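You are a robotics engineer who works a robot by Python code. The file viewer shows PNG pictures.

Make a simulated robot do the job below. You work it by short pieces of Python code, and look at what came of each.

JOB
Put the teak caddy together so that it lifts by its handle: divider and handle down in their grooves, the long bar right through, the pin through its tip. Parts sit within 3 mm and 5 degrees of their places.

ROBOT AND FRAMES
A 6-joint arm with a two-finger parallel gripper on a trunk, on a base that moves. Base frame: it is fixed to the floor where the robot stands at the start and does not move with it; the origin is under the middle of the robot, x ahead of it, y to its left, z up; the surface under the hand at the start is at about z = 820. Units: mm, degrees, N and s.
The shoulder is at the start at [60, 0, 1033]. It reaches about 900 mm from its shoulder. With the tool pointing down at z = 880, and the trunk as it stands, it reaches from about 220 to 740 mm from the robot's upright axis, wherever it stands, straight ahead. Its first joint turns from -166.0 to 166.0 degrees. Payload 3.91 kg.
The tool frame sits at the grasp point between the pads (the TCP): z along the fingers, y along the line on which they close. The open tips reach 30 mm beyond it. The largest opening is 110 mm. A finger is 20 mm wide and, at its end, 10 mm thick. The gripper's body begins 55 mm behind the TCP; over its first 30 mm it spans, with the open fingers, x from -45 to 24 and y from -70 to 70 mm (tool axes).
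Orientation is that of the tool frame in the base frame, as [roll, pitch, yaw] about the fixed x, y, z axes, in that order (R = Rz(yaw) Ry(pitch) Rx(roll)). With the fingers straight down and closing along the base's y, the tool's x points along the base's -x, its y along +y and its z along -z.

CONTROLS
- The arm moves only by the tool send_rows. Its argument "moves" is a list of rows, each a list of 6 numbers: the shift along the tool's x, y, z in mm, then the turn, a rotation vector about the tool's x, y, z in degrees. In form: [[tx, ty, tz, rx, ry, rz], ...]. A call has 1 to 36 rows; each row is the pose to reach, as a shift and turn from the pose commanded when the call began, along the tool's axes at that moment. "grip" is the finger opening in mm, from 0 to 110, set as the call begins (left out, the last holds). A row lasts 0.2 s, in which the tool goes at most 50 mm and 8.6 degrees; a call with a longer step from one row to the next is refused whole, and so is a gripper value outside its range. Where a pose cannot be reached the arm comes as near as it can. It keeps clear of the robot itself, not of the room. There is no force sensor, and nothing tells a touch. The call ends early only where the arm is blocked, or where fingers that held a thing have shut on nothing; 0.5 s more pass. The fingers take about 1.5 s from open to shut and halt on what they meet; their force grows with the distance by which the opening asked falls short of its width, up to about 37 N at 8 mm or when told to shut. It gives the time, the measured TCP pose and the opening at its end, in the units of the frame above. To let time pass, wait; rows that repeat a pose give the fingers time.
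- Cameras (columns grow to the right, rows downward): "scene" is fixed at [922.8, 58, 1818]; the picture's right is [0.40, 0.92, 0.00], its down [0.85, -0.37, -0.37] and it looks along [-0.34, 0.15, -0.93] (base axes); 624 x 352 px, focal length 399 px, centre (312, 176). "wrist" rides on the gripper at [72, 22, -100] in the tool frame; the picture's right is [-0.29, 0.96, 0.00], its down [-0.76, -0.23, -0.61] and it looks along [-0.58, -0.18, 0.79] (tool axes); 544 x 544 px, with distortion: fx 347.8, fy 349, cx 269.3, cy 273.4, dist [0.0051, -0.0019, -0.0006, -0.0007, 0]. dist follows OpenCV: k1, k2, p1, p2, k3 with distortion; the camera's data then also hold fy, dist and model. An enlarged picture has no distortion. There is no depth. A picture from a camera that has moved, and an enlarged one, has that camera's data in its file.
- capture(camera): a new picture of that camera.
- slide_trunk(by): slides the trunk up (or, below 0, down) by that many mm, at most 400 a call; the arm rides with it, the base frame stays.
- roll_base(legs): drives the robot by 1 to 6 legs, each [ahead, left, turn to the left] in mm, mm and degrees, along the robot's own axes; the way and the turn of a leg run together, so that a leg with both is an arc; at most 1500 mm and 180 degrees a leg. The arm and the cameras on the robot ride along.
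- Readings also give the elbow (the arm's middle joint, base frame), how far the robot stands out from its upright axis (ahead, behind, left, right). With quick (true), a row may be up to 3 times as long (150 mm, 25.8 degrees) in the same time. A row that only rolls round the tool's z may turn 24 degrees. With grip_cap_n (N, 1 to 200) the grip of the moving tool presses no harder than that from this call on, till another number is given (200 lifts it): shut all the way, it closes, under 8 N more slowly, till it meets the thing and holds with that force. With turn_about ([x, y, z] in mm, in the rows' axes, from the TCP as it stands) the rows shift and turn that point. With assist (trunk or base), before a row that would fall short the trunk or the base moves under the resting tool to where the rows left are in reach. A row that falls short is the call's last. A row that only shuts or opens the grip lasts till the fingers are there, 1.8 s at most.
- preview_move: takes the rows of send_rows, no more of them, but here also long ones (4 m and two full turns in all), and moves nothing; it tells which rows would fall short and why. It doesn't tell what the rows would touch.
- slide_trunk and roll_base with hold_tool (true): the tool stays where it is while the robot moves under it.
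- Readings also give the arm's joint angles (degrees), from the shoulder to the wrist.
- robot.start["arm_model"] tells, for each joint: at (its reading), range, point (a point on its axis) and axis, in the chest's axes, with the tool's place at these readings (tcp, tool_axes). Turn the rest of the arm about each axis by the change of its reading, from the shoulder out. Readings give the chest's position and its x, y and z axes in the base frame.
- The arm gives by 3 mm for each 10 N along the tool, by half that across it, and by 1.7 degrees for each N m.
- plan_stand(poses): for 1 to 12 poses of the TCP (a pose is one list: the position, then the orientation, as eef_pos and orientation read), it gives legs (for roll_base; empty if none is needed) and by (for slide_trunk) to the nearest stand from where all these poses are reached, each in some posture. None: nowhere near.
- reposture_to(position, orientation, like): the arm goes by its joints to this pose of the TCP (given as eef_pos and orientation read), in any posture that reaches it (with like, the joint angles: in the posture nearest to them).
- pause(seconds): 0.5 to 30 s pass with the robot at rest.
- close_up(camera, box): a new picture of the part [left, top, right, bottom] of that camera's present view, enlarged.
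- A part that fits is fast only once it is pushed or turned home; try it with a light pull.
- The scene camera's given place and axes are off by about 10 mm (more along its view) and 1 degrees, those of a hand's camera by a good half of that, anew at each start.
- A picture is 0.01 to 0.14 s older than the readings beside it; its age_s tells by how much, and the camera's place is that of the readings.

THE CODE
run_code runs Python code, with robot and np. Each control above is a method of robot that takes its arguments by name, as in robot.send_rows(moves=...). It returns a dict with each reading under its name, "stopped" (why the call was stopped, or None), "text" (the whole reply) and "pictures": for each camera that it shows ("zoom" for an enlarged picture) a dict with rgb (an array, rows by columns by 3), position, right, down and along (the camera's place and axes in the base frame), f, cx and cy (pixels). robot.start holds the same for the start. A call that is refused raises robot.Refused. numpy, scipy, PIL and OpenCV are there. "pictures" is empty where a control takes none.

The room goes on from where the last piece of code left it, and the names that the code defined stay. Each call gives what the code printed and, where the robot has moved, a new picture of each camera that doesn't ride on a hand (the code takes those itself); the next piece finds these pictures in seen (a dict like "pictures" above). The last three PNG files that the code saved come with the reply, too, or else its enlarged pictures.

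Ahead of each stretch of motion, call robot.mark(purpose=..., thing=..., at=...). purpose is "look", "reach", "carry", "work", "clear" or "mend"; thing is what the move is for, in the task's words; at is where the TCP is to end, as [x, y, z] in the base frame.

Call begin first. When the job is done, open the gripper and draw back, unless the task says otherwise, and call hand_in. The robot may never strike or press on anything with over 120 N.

Request:
begin()

```text
The code runs in /workdir/runs/start0.
clock: 0.0
eef_pos: [395.4, -40.8, 1188.1]
orientation: [-179.9, 0.0, 180.0]
opening: 109.9
joint angles: [7.0, 4.8, 0.0, 80.7, 0.0, 94.5, -7.0]
elbow: [59.2, 0.1, 1399.4]
trunk travel left (down, up): [-473.0, 117.0]
robot x, y, heading: [-0.6, -0.0, -0.3]
stands out: [441.0, 296.0, 296.0, 296.0]
chest position: [0.4, 0.6, 1032.7]
chest axes: [[1.0, 0.0, -0.0002], [0.0, 1.0, -0.0004], [0.0002, 0.0004, 1.0]]
at 0 s; pictures: scene
```

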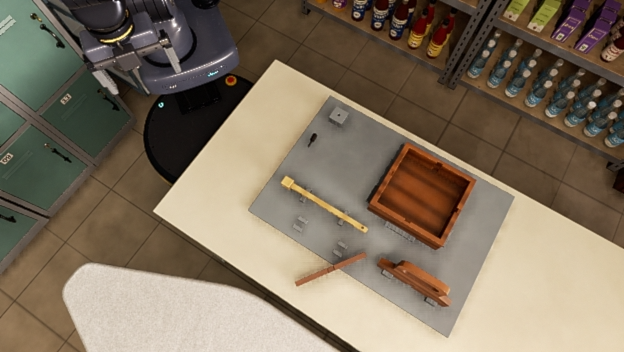

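```python
from PIL import Image
import cv2, json
print({k:(v if k!='pictures' else None) for k,v in robot.start.items()})
p=robot.start['pictures']['scene']
print({k:v for k,v in p.items() if k!='rgb'})
def save(img,name): Image.fromarray(np.asarray(img).astype(np.uint8)).save(name)
r=robot.close_up(camera='scene',box=[240,80,530,352])
z=r['pictures']['zoom']; print(z['rgb'].shape,{k:v for k,v in z.items() if k!='rgb'})
save(z['rgb'],'z0.png')
r=robot.capture(camera='wrist'); w0=r['pictures']['wrist']; save(w0['rgb'],'w0.png'); print({k:v for k,v in w0.items() if k!='rgb'})
```

```text
{'stopped': None, 'text': 'clock: 0.0\neef_pos: [395.4, -40.8, 1188.1]\norientation: [-179.9, 0.0, 180.0]\nopening: 109.9\njoint angles: [7.0, 4.8, 0.0, 80.7, 0.0, 94.5, -7.0]\nelbow: [59.2, 0.1, 1399.4]\ntrunk travel left (down, up): [-473.0, 117.0]\nrobot x, y, heading: [-0.6, -0.0, -0.3]\nstands out: [441.0, 296.0, 296.0, 296.0]\nchest position: [0.4, 0.6, 1032.7]\nchest axes: [[1.0, 0.0, -0.0002], [0.0, 1.0, -0.0004], [0.0002, 0.0004, 1.0]]', 'clock': 0.0, 'eef_pos': [395.4, -40.8, 1188.1], 'orientation': [-179.9, 0.0, 180.0], 'opening': 109.9, 'joint angles': [7.0, 4.8, 0.0, 80.7, 0.0, 94.5, -7.0], 'elbow': [59.2, 0.1, 1399.4], 'trunk travel left (down, up)': [-473.0, 117.0], 'robot x, y, heading': [-0.6, -0.0, -0.3], 'stands out': [441.0, 296.0, 296.0, 296.0], 'chest position': [0.4, 0.6, 1032.7], 'chest axes': [[1.0, 0.0, -0.0002], [0.0, 1.0, -0.0004], [0.0002, 0.0004, 1.0]], 'pictures': None, 'arm_model': {'at': [7.03, 4.78, 0.0, 80.73, 0.0, 94.49, -7.02], 'range': [[-164.0, 164.0], [-84.0, 118.0], [0.0, 0.0], [2.0, 152.0], [-164.0, 164.0], [-115.0, 115.0], [-172.0, 172.0]], 'point': [[59.8, -0.3, -165.5], [59.7, -0.4, 0.2], [68.8, -1.6, 109.0], [60.1, -0.6, 365.4], [168.8, -14.0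, 343.9], [394.9, -41.9, 361.8], [394.9, -41.9, 291.8]], 'axis': [[0.0002, 0.0004, -1.0], [0.1224, 0.9925, 0.0004], [0.0, 0.0, 0.0], [0.1224, 0.9925, 0.0004], [0.9894, -0.1221, 0.0784], [0.1224, 0.9925, 0.0004], [0.0002, 0.0004, -1.0]], 'slides': [False, False, False, False, False, False, False], 'tcp': [394.9, -41.8, 156.8], 'tool_axes': [[-1.0, 0.0002, -0.0002], [0.0002, 1.0, 0.0004], [0.0002, 0.0004, -1.0]]}}
{'position': array([ 922.8,   58. , 1818. ]), 'right': array([0.4028, 0.9153, 0.    ]), 'down': array([ 0.849 , -0.3736, -0.3735]), 'along': array([-0.3419,  0.1504, -0.9276]), 'f': 398.6, 'cx': 312.0, 'cy': 176.0, 'age_s': 0.086}
(352, 624, 3) {'position': array([ 922.8,   58. , 1818. ]), 'right': array([0.4028, 0.9153, 0.    ]), 'down': array([ 0.849 , -0.3736, -0.3735]), 'along': array([-0.3419,  0.1504, -0.9276]), 'f': 515.9, 'cx': 220.2, 'cy': 124.2, 'age_s': 0.086}
{'position': array([ 323.5,  -19.3, 1289.7]), 'right': array([ 2.905e-01,  9.569e-01, -5.000e-04]), 'down': array([ 0.7594, -0.2302,  0.6086]), 'along': array([ 0.5822, -0.1771, -0.7935]), 'f': 347.8, 'cx': 269.3, 'cy': 273.4, 'fy': 349.0, 'dist': array([ 0.0051, -0.0019, -0.0006, -0.0007,  0.    ]), 'model': 'radial', 'age_s': 0.029}
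at 0 s; pictures: z0.png, w0.png
```

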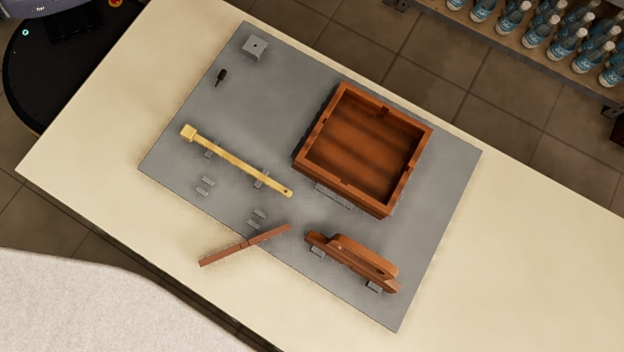

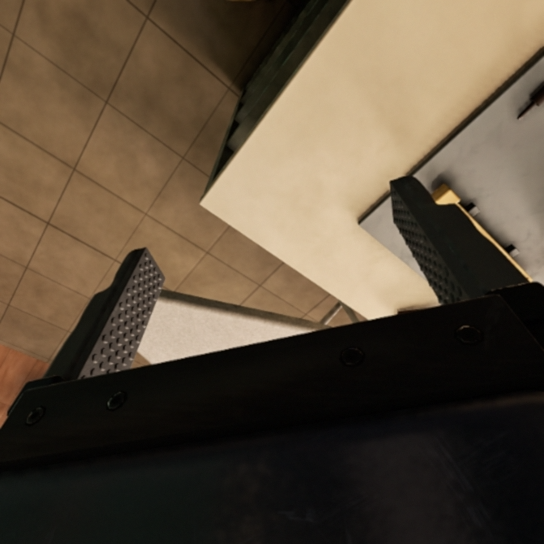

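```python
def zoom(cam,box,name=None,up=2):
    r=robot.close_up(camera=cam,box=box); z=r['pictures']['zoom']
    if name:
        im=Image.fromarray(z['rgb']); im=im.resize((im.width*up,im.height*up),Image.LANCZOS); im.save(name)
    return z
zb=zoom('scene',[330,135,530,255],'zb.png')
zd=zoom('scene',[280,235,390,297],'zd.png')
zh=zoom('scene',[360,248,470,310],'zh.png')
for z in (zb,zd,zh): print(z['rgb'].shape,z['f'],z['cx'],z['cy'])
```

```text
(352, 624, 3) 1169.3 -34.1 120.3
(352, 624, 3) 2261.4 181.5 -334.5
(352, 624, 3) 2261.4 -272.3 -408.3
at 0 s; pictures: zb.png, zd.png, zh.png
```

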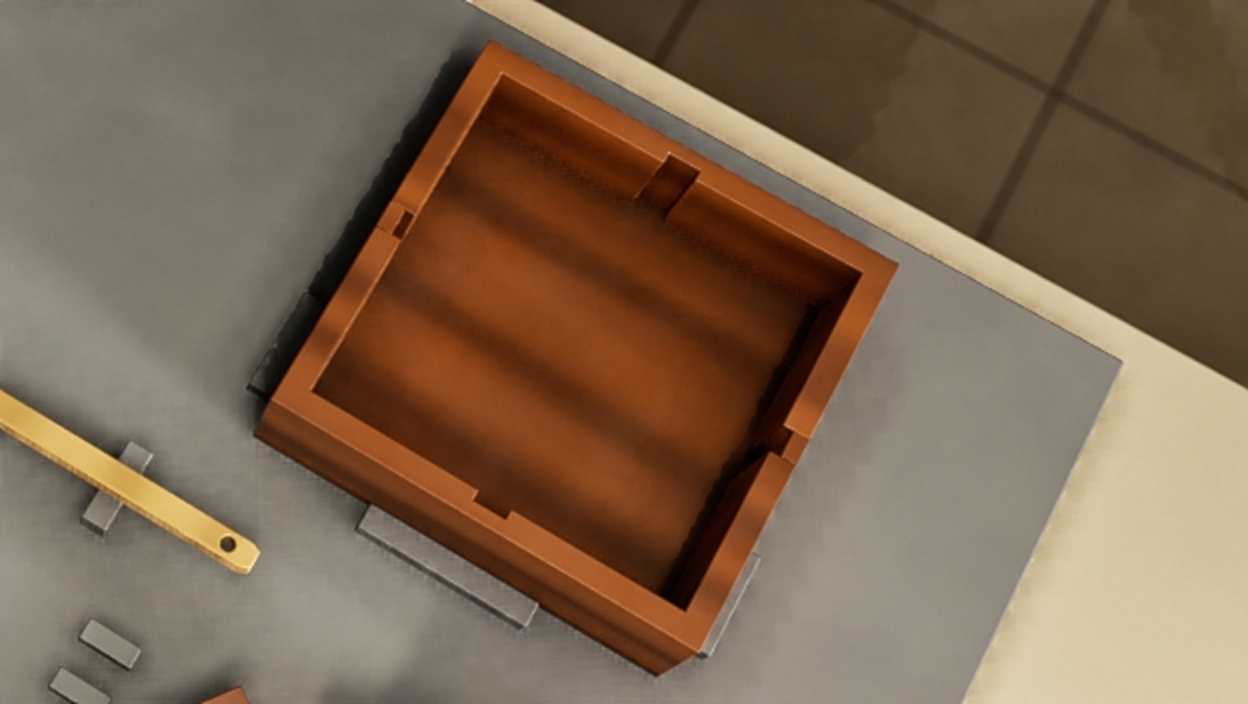

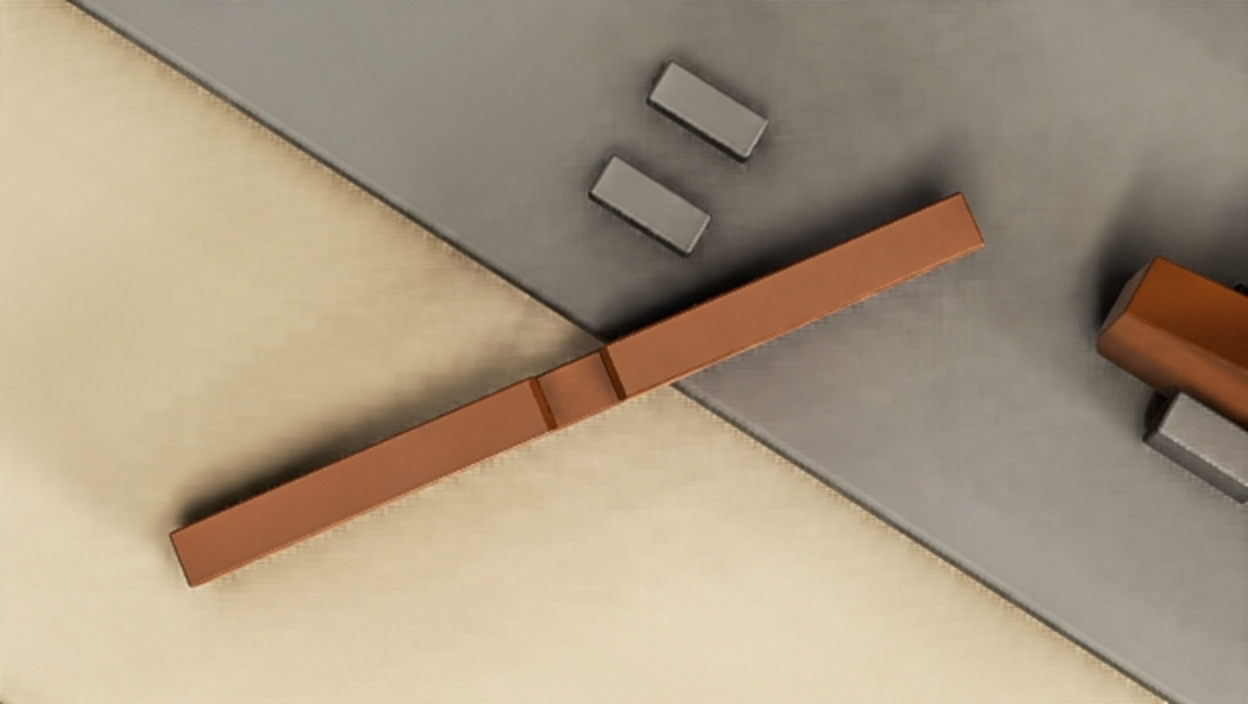

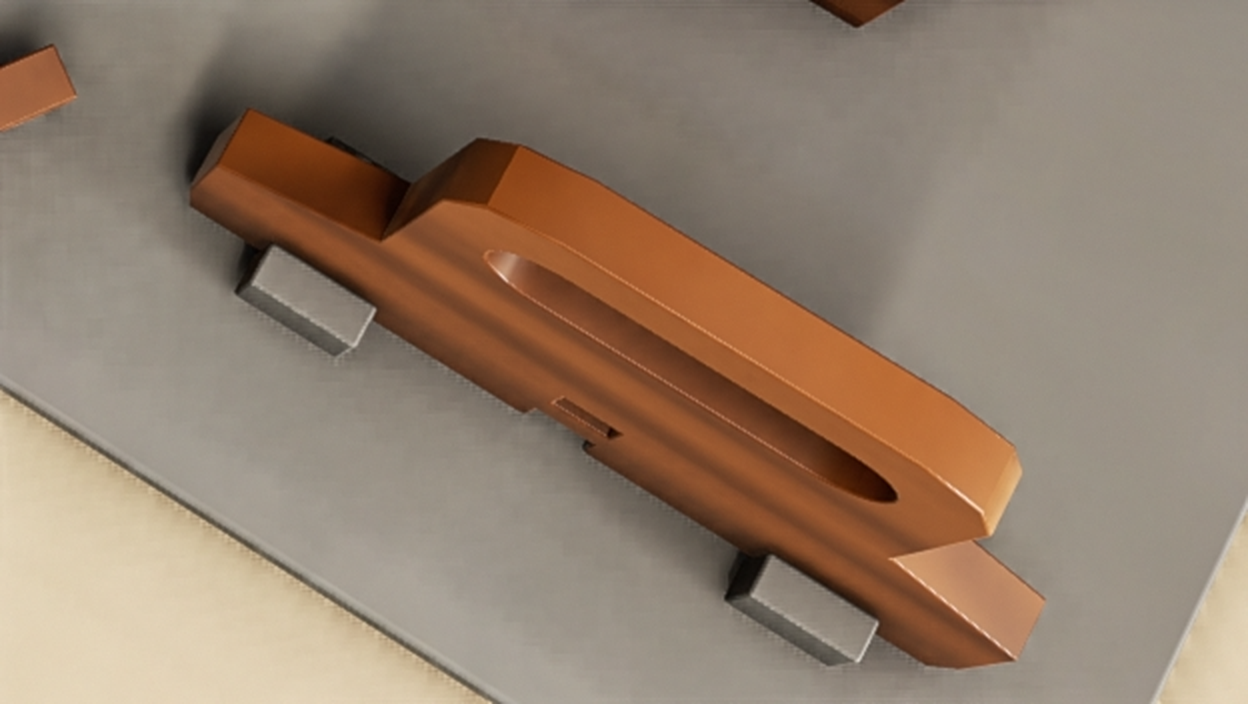

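```python
zbar=zoom('scene',[270,170,385,240],'zbar.png')
zp=zoom('scene',[290,100,370,155],'zp.png')
zb2=zoom('scene',[355,170,465,255],'zb2.png')
for z in (zbar,zp,zb2): print(z['rgb'].shape,z['f'],z['cx'],z['cy'])
```

```text
(352, 624, 3) 2004.6 234.1 30.2
(352, 624, 3) 2551.3 196.8 486.4
(352, 624, 3) 1650.8 -93.8 24.8
at 0 s; pictures: zbar.png, zp.png, zb2.png
```

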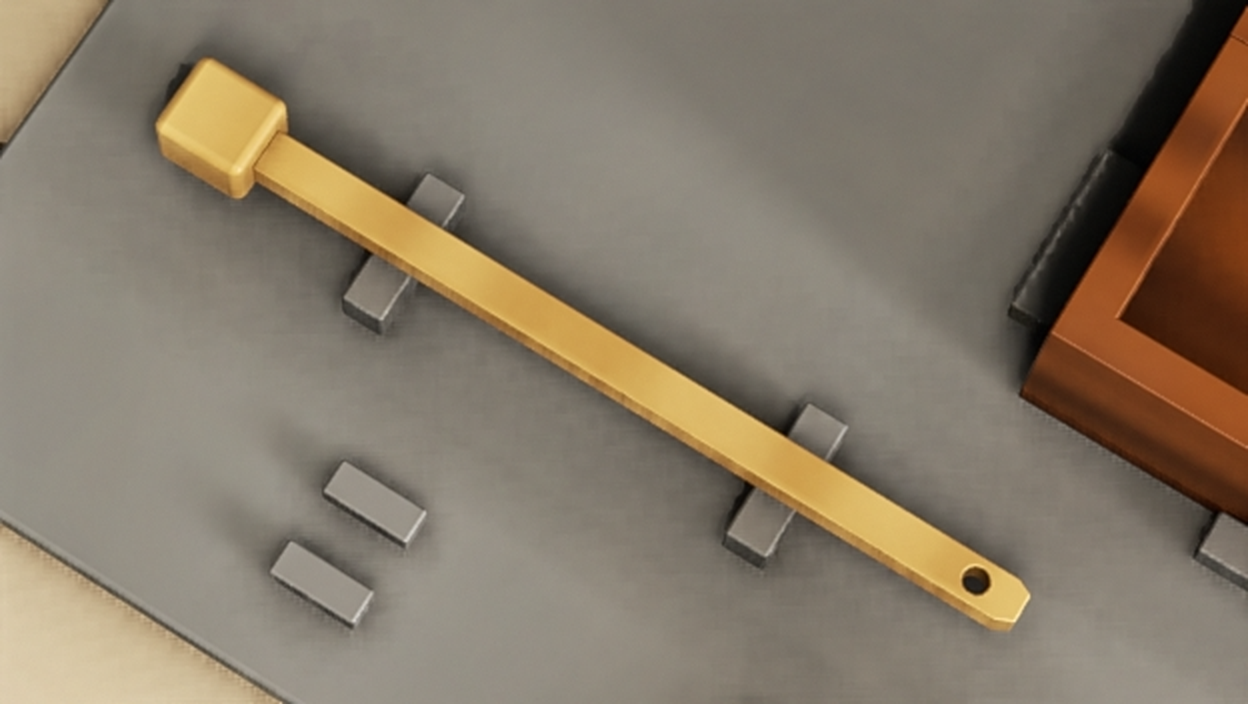

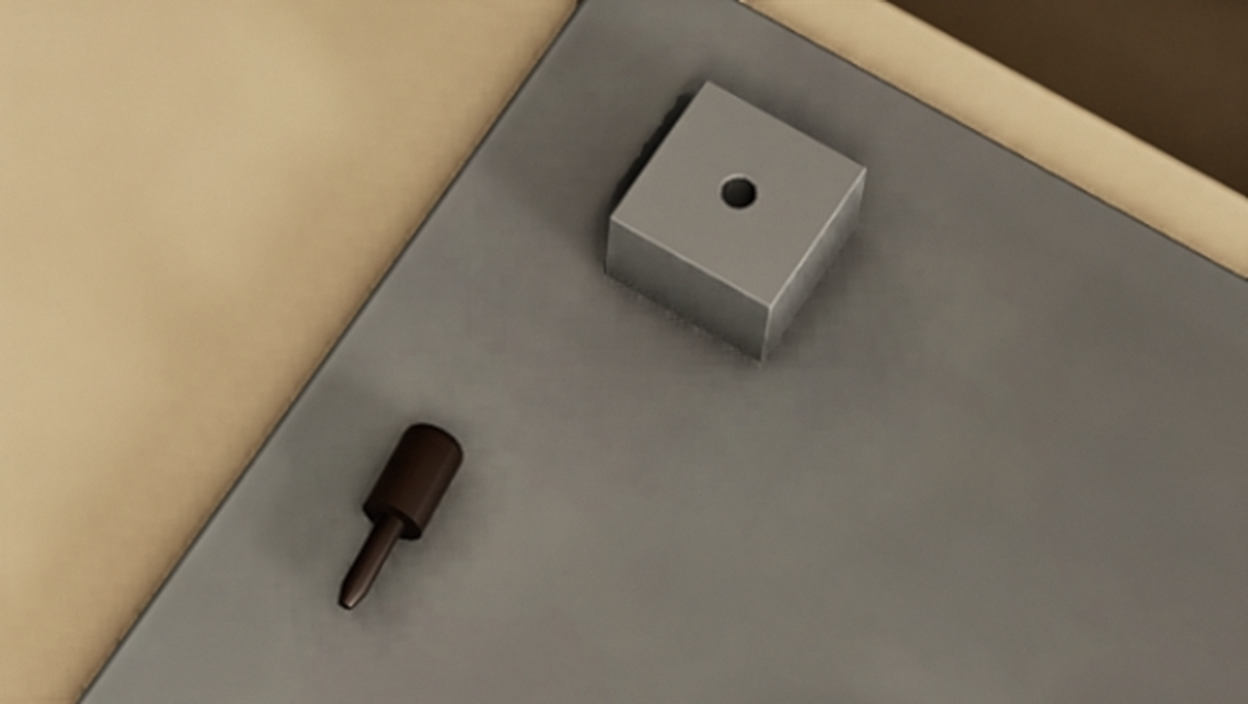

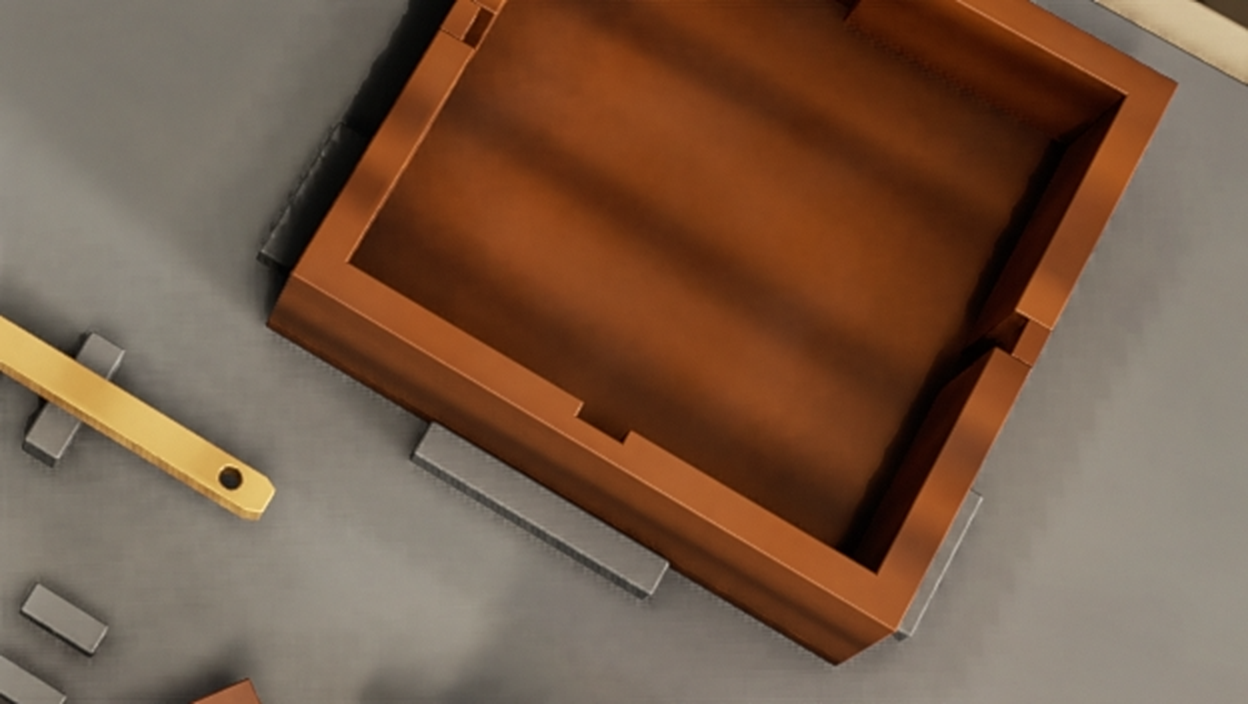

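```python
def ray(c,u,v):
    x=(u-c['cx'])/c['f']; y=(v-c['cy'])/c.get('fy',c['f'])
    if 'dist' in c:
        K=np.array([[c['f'],0,c['cx']],[0,c['fy'],c['cy']],[0,0,1]])
        x,y=cv2.undistortPoints(np.array([[[u,v]]],float),K,np.array(c['dist']))[0,0]
    d=np.array(c['along'])+x*np.array(c['right'])+y*np.array(c['down'])
    return np.array(c['position'],float),d/np.linalg.norm(d)
def onz(c,u,v,z,up=1):
    o,d=ray(c,u/up,v/up); return o+d*(z-o[2])/d[2]
np.set_printoptions(precision=1,suppress=True)
S=robot.start['pictures']['scene']
print('table',[onz(S,*p,820) for p in [(277,60),(154,211),(624,243),(358,352)]])
print('mat',[onz(S,*p,822) for p in [(331,96),(248,210),(448,337),(514,196)]])
print('box bottom',[onz(zb,*p,824,2) for p in [(254,435),(658,676)]])
for z in (870,880,890): print('box top',z,[onz(zb,*p,z,2) for p in [(491,41),(898,264),(699,652),(272,400)]])
print('div',[onz(zd,*p,860,2) for p in [(170,535),(191,586),(984,242),(961,192)]])
print('handle',[onz(zh,*p,824,2) for p in [(191,205),(523,413),(585,447),(925,664)]])
print('bar',[onz(zbar,*p,845,2) for p in [(222,115),(975,580),(1020,610)]])
print('pin',[onz(zp,*p,830,2) for p in [(435,440),(392,520),(346,603)]])
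print('stand',[onz(zp,*p,824,2) for p in [(606,273),(762,361)]],onz(zp,738,191,855,2))
```

```text
table [array([161.9, 275.8, 820. ]), array([ 479.1, -196.8,  820. ]), array([1039.8,  868.2,  820. ]), array([995.4, 141.2, 820. ])]
mat [array([346.8, 372.2, 822. ]), array([575.9,  28.5, 822. ]), array([1050.7,  346. ,  822. ]), array([822.6, 684.8, 822. ])]
box bottom [array([699. , 312.5, 824. ]), array([864.2, 421.9, 824. ])]
box top 870 [array([586.2, 482.6, 870. ]), array([752.8, 592.2, 870. ]), array([865.2, 425.4, 870. ]), array([698.6, 314.7, 870. ])]
box top 880 [array([589.7, 478.1, 880. ]), array([754.6, 586.6, 880. ]), array([865.8, 421.5, 880. ]), array([700.9, 312. , 880. ])]
box top 890 [array([593.3, 473.6, 890. ]), array([756.4, 580.9, 890. ]), array([866.4, 417.6, 890. ]), array([703.3, 309.3, 890. ])]
div [array([798.7,  69.1, 860. ]), array([809.8,  69.1, 860. ]), array([812.4, 249.8, 860. ]), array([801. , 250.1, 860. ])]
handle [array([839.7, 269.1, 824. ]), array([907.3, 313.8, 824. ]), array([918.9, 322.5, 824. ]), array([986.2, 366.2, 824. ])]
bar [array([552.4, 151. , 845. ]), array([742.4, 275. , 845. ]), array([753.7, 281.8, 845. ])]
pin [array([447.7, 276.9, 830. ]), array([461.8, 260.4, 830. ]), array([476.1, 243.3, 830. ])]
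stand [array([422. , 329.9, 824. ]), array([456. , 352.2, 824. ])] [430.7 356.1 855. ]
at 0 s; pictures: none, as the robot has not moved
```

```python
za=zoom('scene',[130,0,480,197],'za.png')
zs=zoom('scene',[380,20,624,200],'zs.png')
th=np.radians(33.5); U=np.array([np.cos(th),np.sin(th),0]); V=np.array([-np.sin(th),np.cos(th),0])
def uv(p): return np.array([p@U,p@V,p[2]])
for p in [(305,13),(449,86),(455,88),(607,168)]: print(uv(onz(S,*p,0)))
Image.fromarray(S['rgb']).resize((1872,1056),Image.LANCZOS).save('s0.png')
print(robot.plan_stand(poses=[[726,454,900,180,0,180],[805,160,860,180,0,180],[913,330,900,180,0,180],[552,151,845,180,0,180],[462,260,840,180,0,180]]))
```

```text
[-188.7 1002.2   -0. ]
[744.8 996.8  -0. ]
[ 777.6 1002.7    0. ]
[1612.2  981.7    0. ]
{'stopped': None, 'text': 'legs: None\nby: None', 'legs': None, 'by': None, 'pictures': {}}
at 0 s; pictures: scene, za.png, zs.png, s0.png
```

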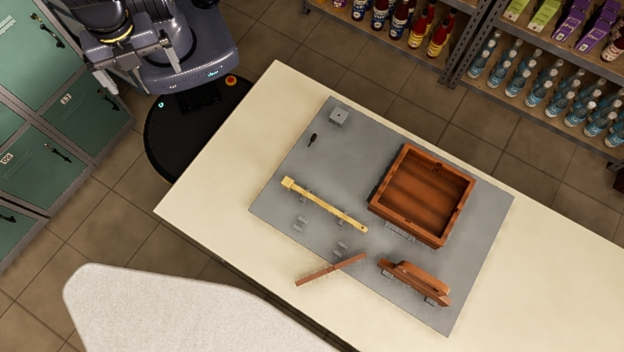

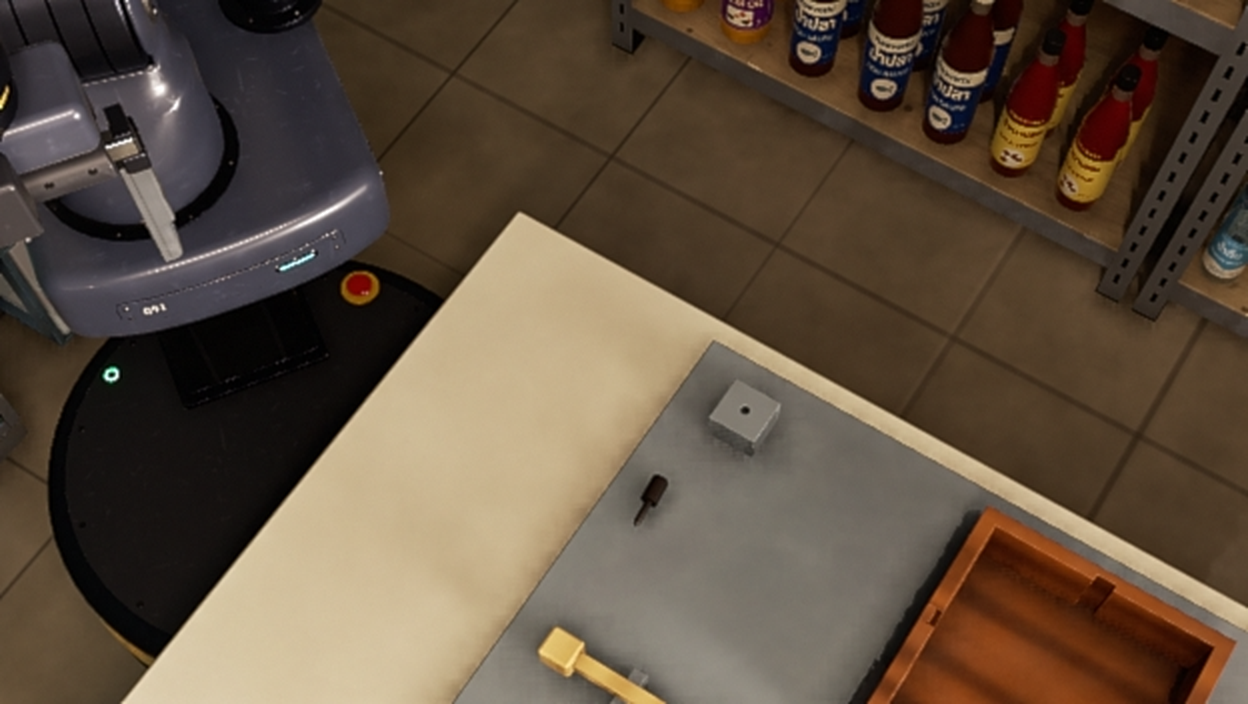

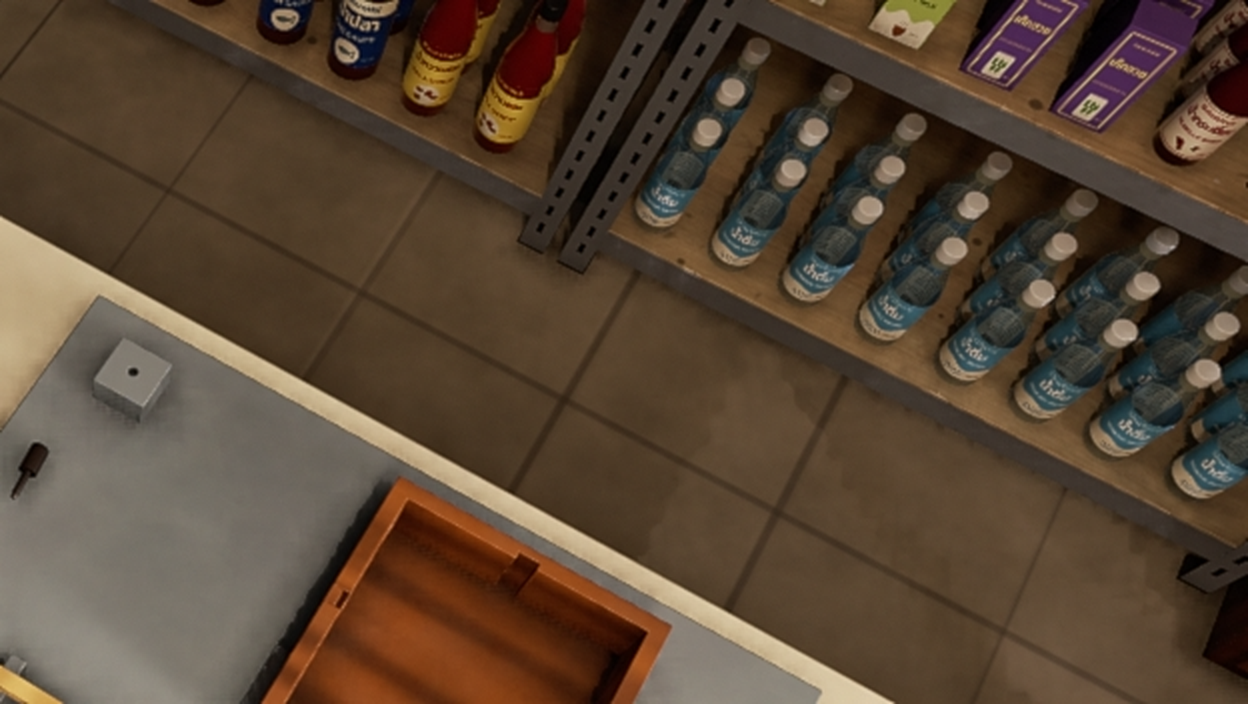

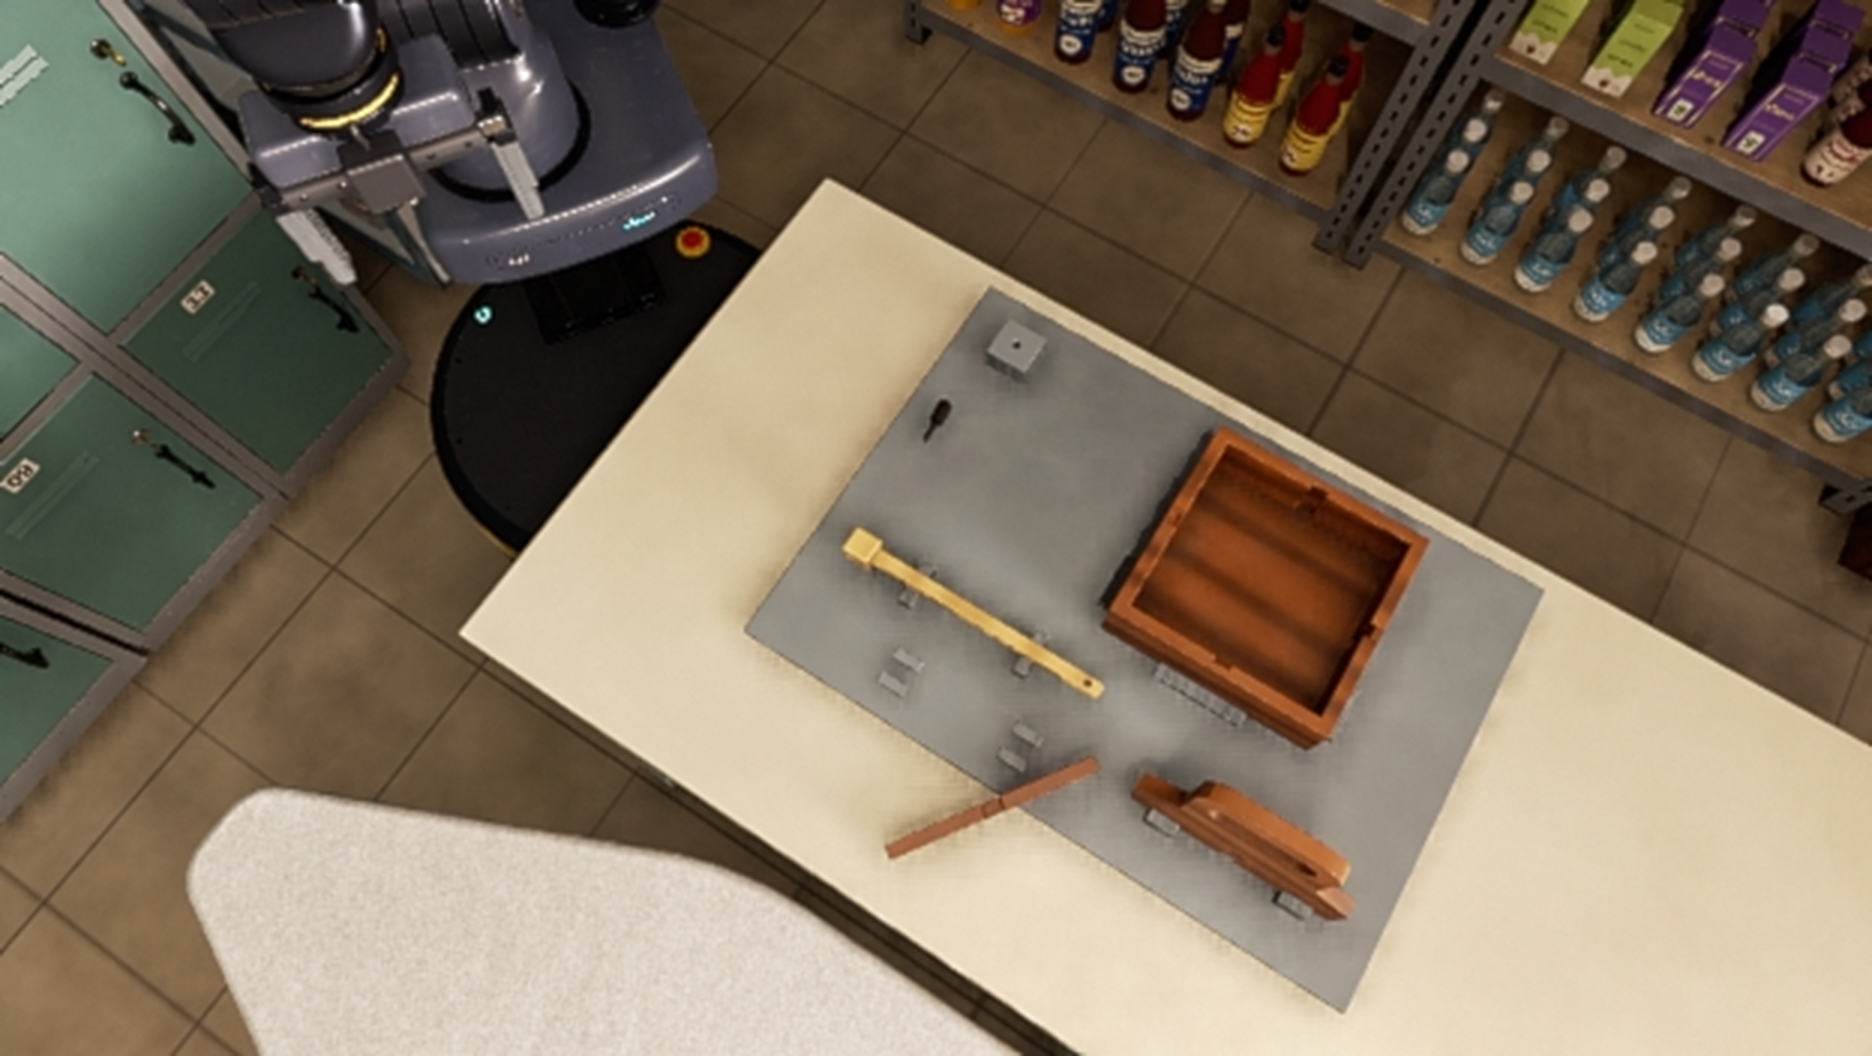

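```python
def tri(obs):
    A=np.zeros((3,3));b=np.zeros(3)
    for o,d in obs:
        M=np.eye(3)-np.outer(d,d);A+=M;b+=M@o
    p=np.linalg.solve(A,b)
    return p,[float(np.round(np.linalg.norm(np.cross(p-o,d)),2)) for o,d in obs]
print(tri([ray(S,153.3,211),ray(w0,200,204)]))
print(tri([ray(S,248.3,210.3),ray(w0,359,222)]))
print(tri([ray(zp,346/2,607/2),ray(w0,517,118)]))
for p in [(136,120),(96,166),(49,218)]: print('locker',uv(onz(S,*p,0)))
for z in (0,100,200,250):
  print(z,[onz(za,*p,z,2)[:2] for p in [(48,480),(150,665),(100,345),(440,297)]])
print('cab',[uv(onz(w0,*p,0)) for p in [(240,97),(305,0)]])
zw=zoom('wrist',[150,0,400,250],'zw.png',up=2)
zl=zoom('scene',[60,0,300,135],'zl.png')
```

```text
(array([ 498.7, -179.1,  861.2]), [8.55, 8.55])
(array([589.7,  30.6, 858.8]), [0.63, 0.63])
(array([499.5, 227.8, 870.5]), [8.14, 8.14])
locker [-536.3  -76.9   -0. ]
locker [-525.9 -380.6    0. ]
locker [-522.4 -696.     0. ]
0 [array([-305.2, -346.6]), array([  28.8, -292.6]), array([-496.7, -216.5]), array([-371.6,  280.1])]
100 [array([-237.7, -324.4]), array([  78. , -273.3]), array([-418.6, -201.4]), array([-300.4,  267.9])]
200 [array([-170.1, -302.1]), array([ 127.2, -254. ]), array([-340.5, -186.3]), array([-229.2,  255.7])]
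250 [array([-136.3, -291. ]), array([ 151.8, -244.3]), array([-301.5, -178.8]), array([-193.6,  249.6])]
cab [array([ 338.6, -445.8,    0. ]), array([ 332.1, -120. ,    0. ])]
at 0 s; pictures: zw.png, zl.png
```

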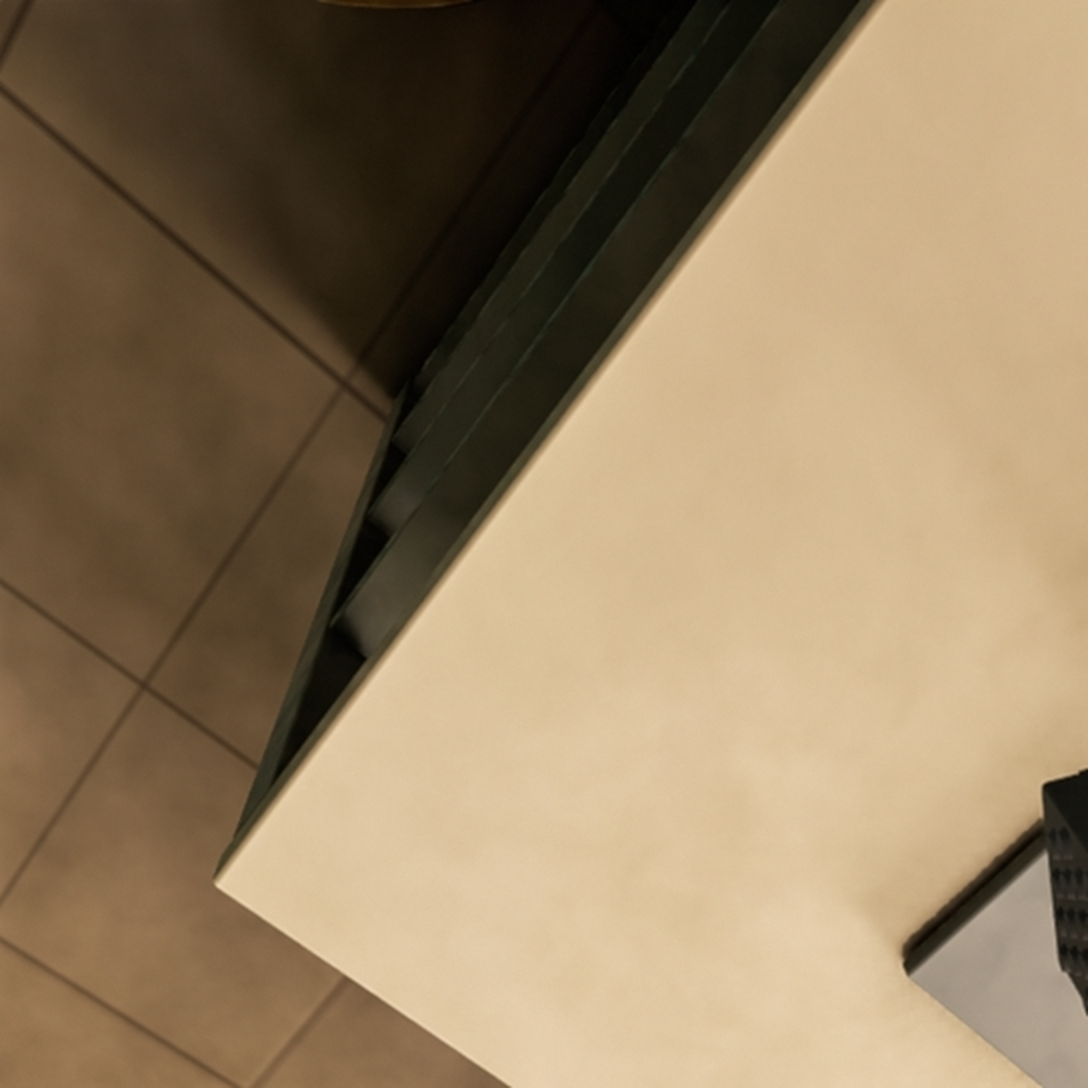

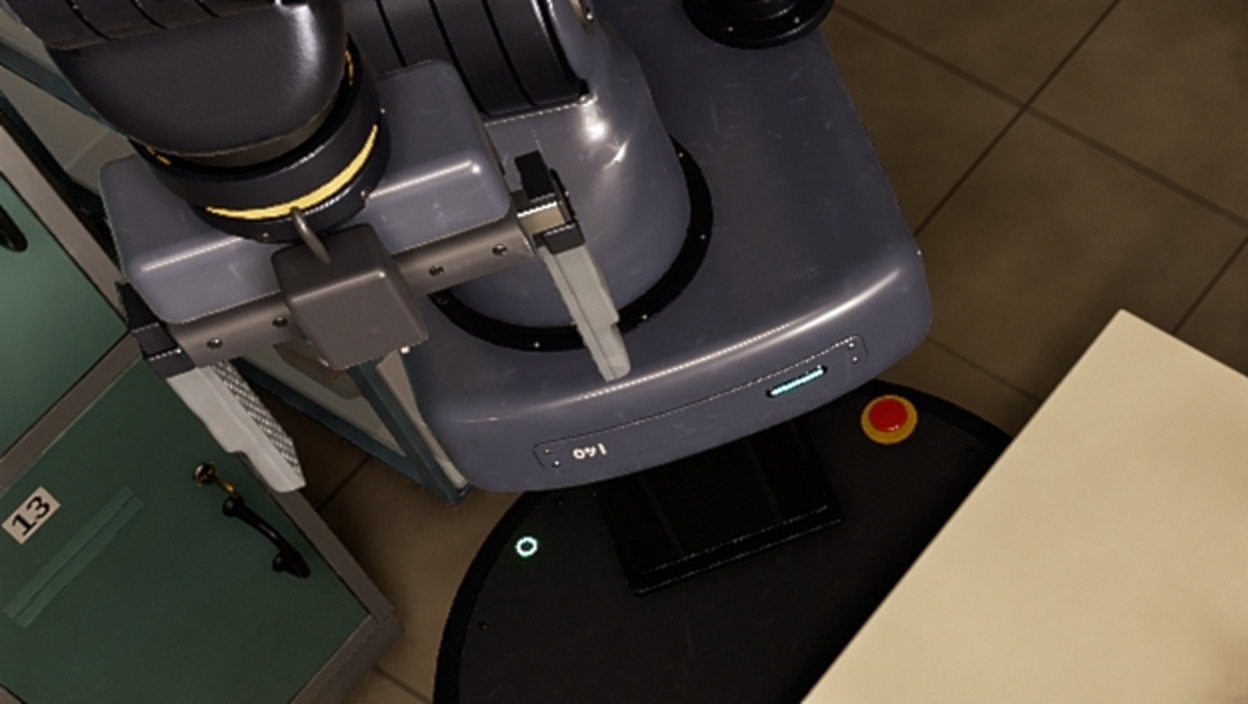

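```python
for z in (810,820,830,840):
    print(z,'corner',uv(onz(zw,215,882,z,2)),uv(onz(S,153.3,211,z)),'mat',uv(onz(zw,906,972,z+4,2)),uv(onz(S,248.3,210.3,z+4)),'pin',uv(onz(w0,517,118,z+6)),uv(onz(zp,346,607,z+6,2)))
print(uv(onz(zw,880,0,820,2)),uv(onz(zw,510,1087,820,2)))
def proj(c,p):
    d=np.array(p,float)-c['position']; zc=d@c['along']
    x,y=d@c['right']/zc,d@c['down']/zc
    return np.array([c['cx']+c['f']*x,c['cy']+c.get('fy',c['f'])*y])
for s in (-1,1):
  for dx in (-10,10):
    print(s,dx,2*proj(zl,[395.4+dx,-40.8+s*55,1158.1]),2*proj(zl,[395.4+dx,-40.8+s*65,1158.1]), proj(w0,[395.4+dx,-40.8+s*55,1158.1]),proj(w0,[395.4+dx,-40.8+s*65,1158.1]))
zf1=zoom('wrist',[40,220,220,400],'zf1.png'); zf2=zoom('wrist',[360,150,540,330],'zf2.png')
zf3=zoom('scene',[80,20,200,100],'zf3.png')
```

```text
810 corner [ 328.2 -443.2  810. ] [ 284.2 -429.2  810. ] mat [ 536.8 -313.5  814. ] [ 494.7 -293.   814. ] pin [575.6 -80.8 816. ] [528. -55. 816.]
820 corner [ 326.8 -438.   820. ] [ 289.3 -429.5  820. ] mat [ 531. -311.  824.] [ 497.7 -294.7  824. ] pin [568.9 -83.2 826. ] [530.7 -59.  826. ]
830 corner [ 325.3 -432.9  830. ] [ 294.5 -429.8  830. ] mat [ 525.1 -308.5  834. ] [ 500.8 -296.4  834. ] pin [562.2 -85.6 836. ] [533.5 -63.1 836. ]
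840 corner [ 323.9 -427.7  840. ] [ 299.6 -430.2  840. ] mat [ 519.3 -306.   844. ] [ 503.8 -298.   844. ] pin [555.6 -88.  846. ] [536.2 -67.1 846. ]
[ 324. -135.  820.] [ 456.7 -438.7  820. ]
-1 -10 [352.  506.6] [325.6 515.8] [144.7 238.3] [124.8 243.9]
-1 10 [365.3 548.9] [338.6 558.3] [165.7 272.8] [146.9 277.6]
1 -10 [636.6 407.2] [661.8 398.4] [398.8 167.6] [425.6 160.1]
1 10 [652.  447.7] [677.5 438.8] [402.3 212.3] [427.  205.9]
at 0 s; pictures: zf1.png, zf2.png, zf3.png
```

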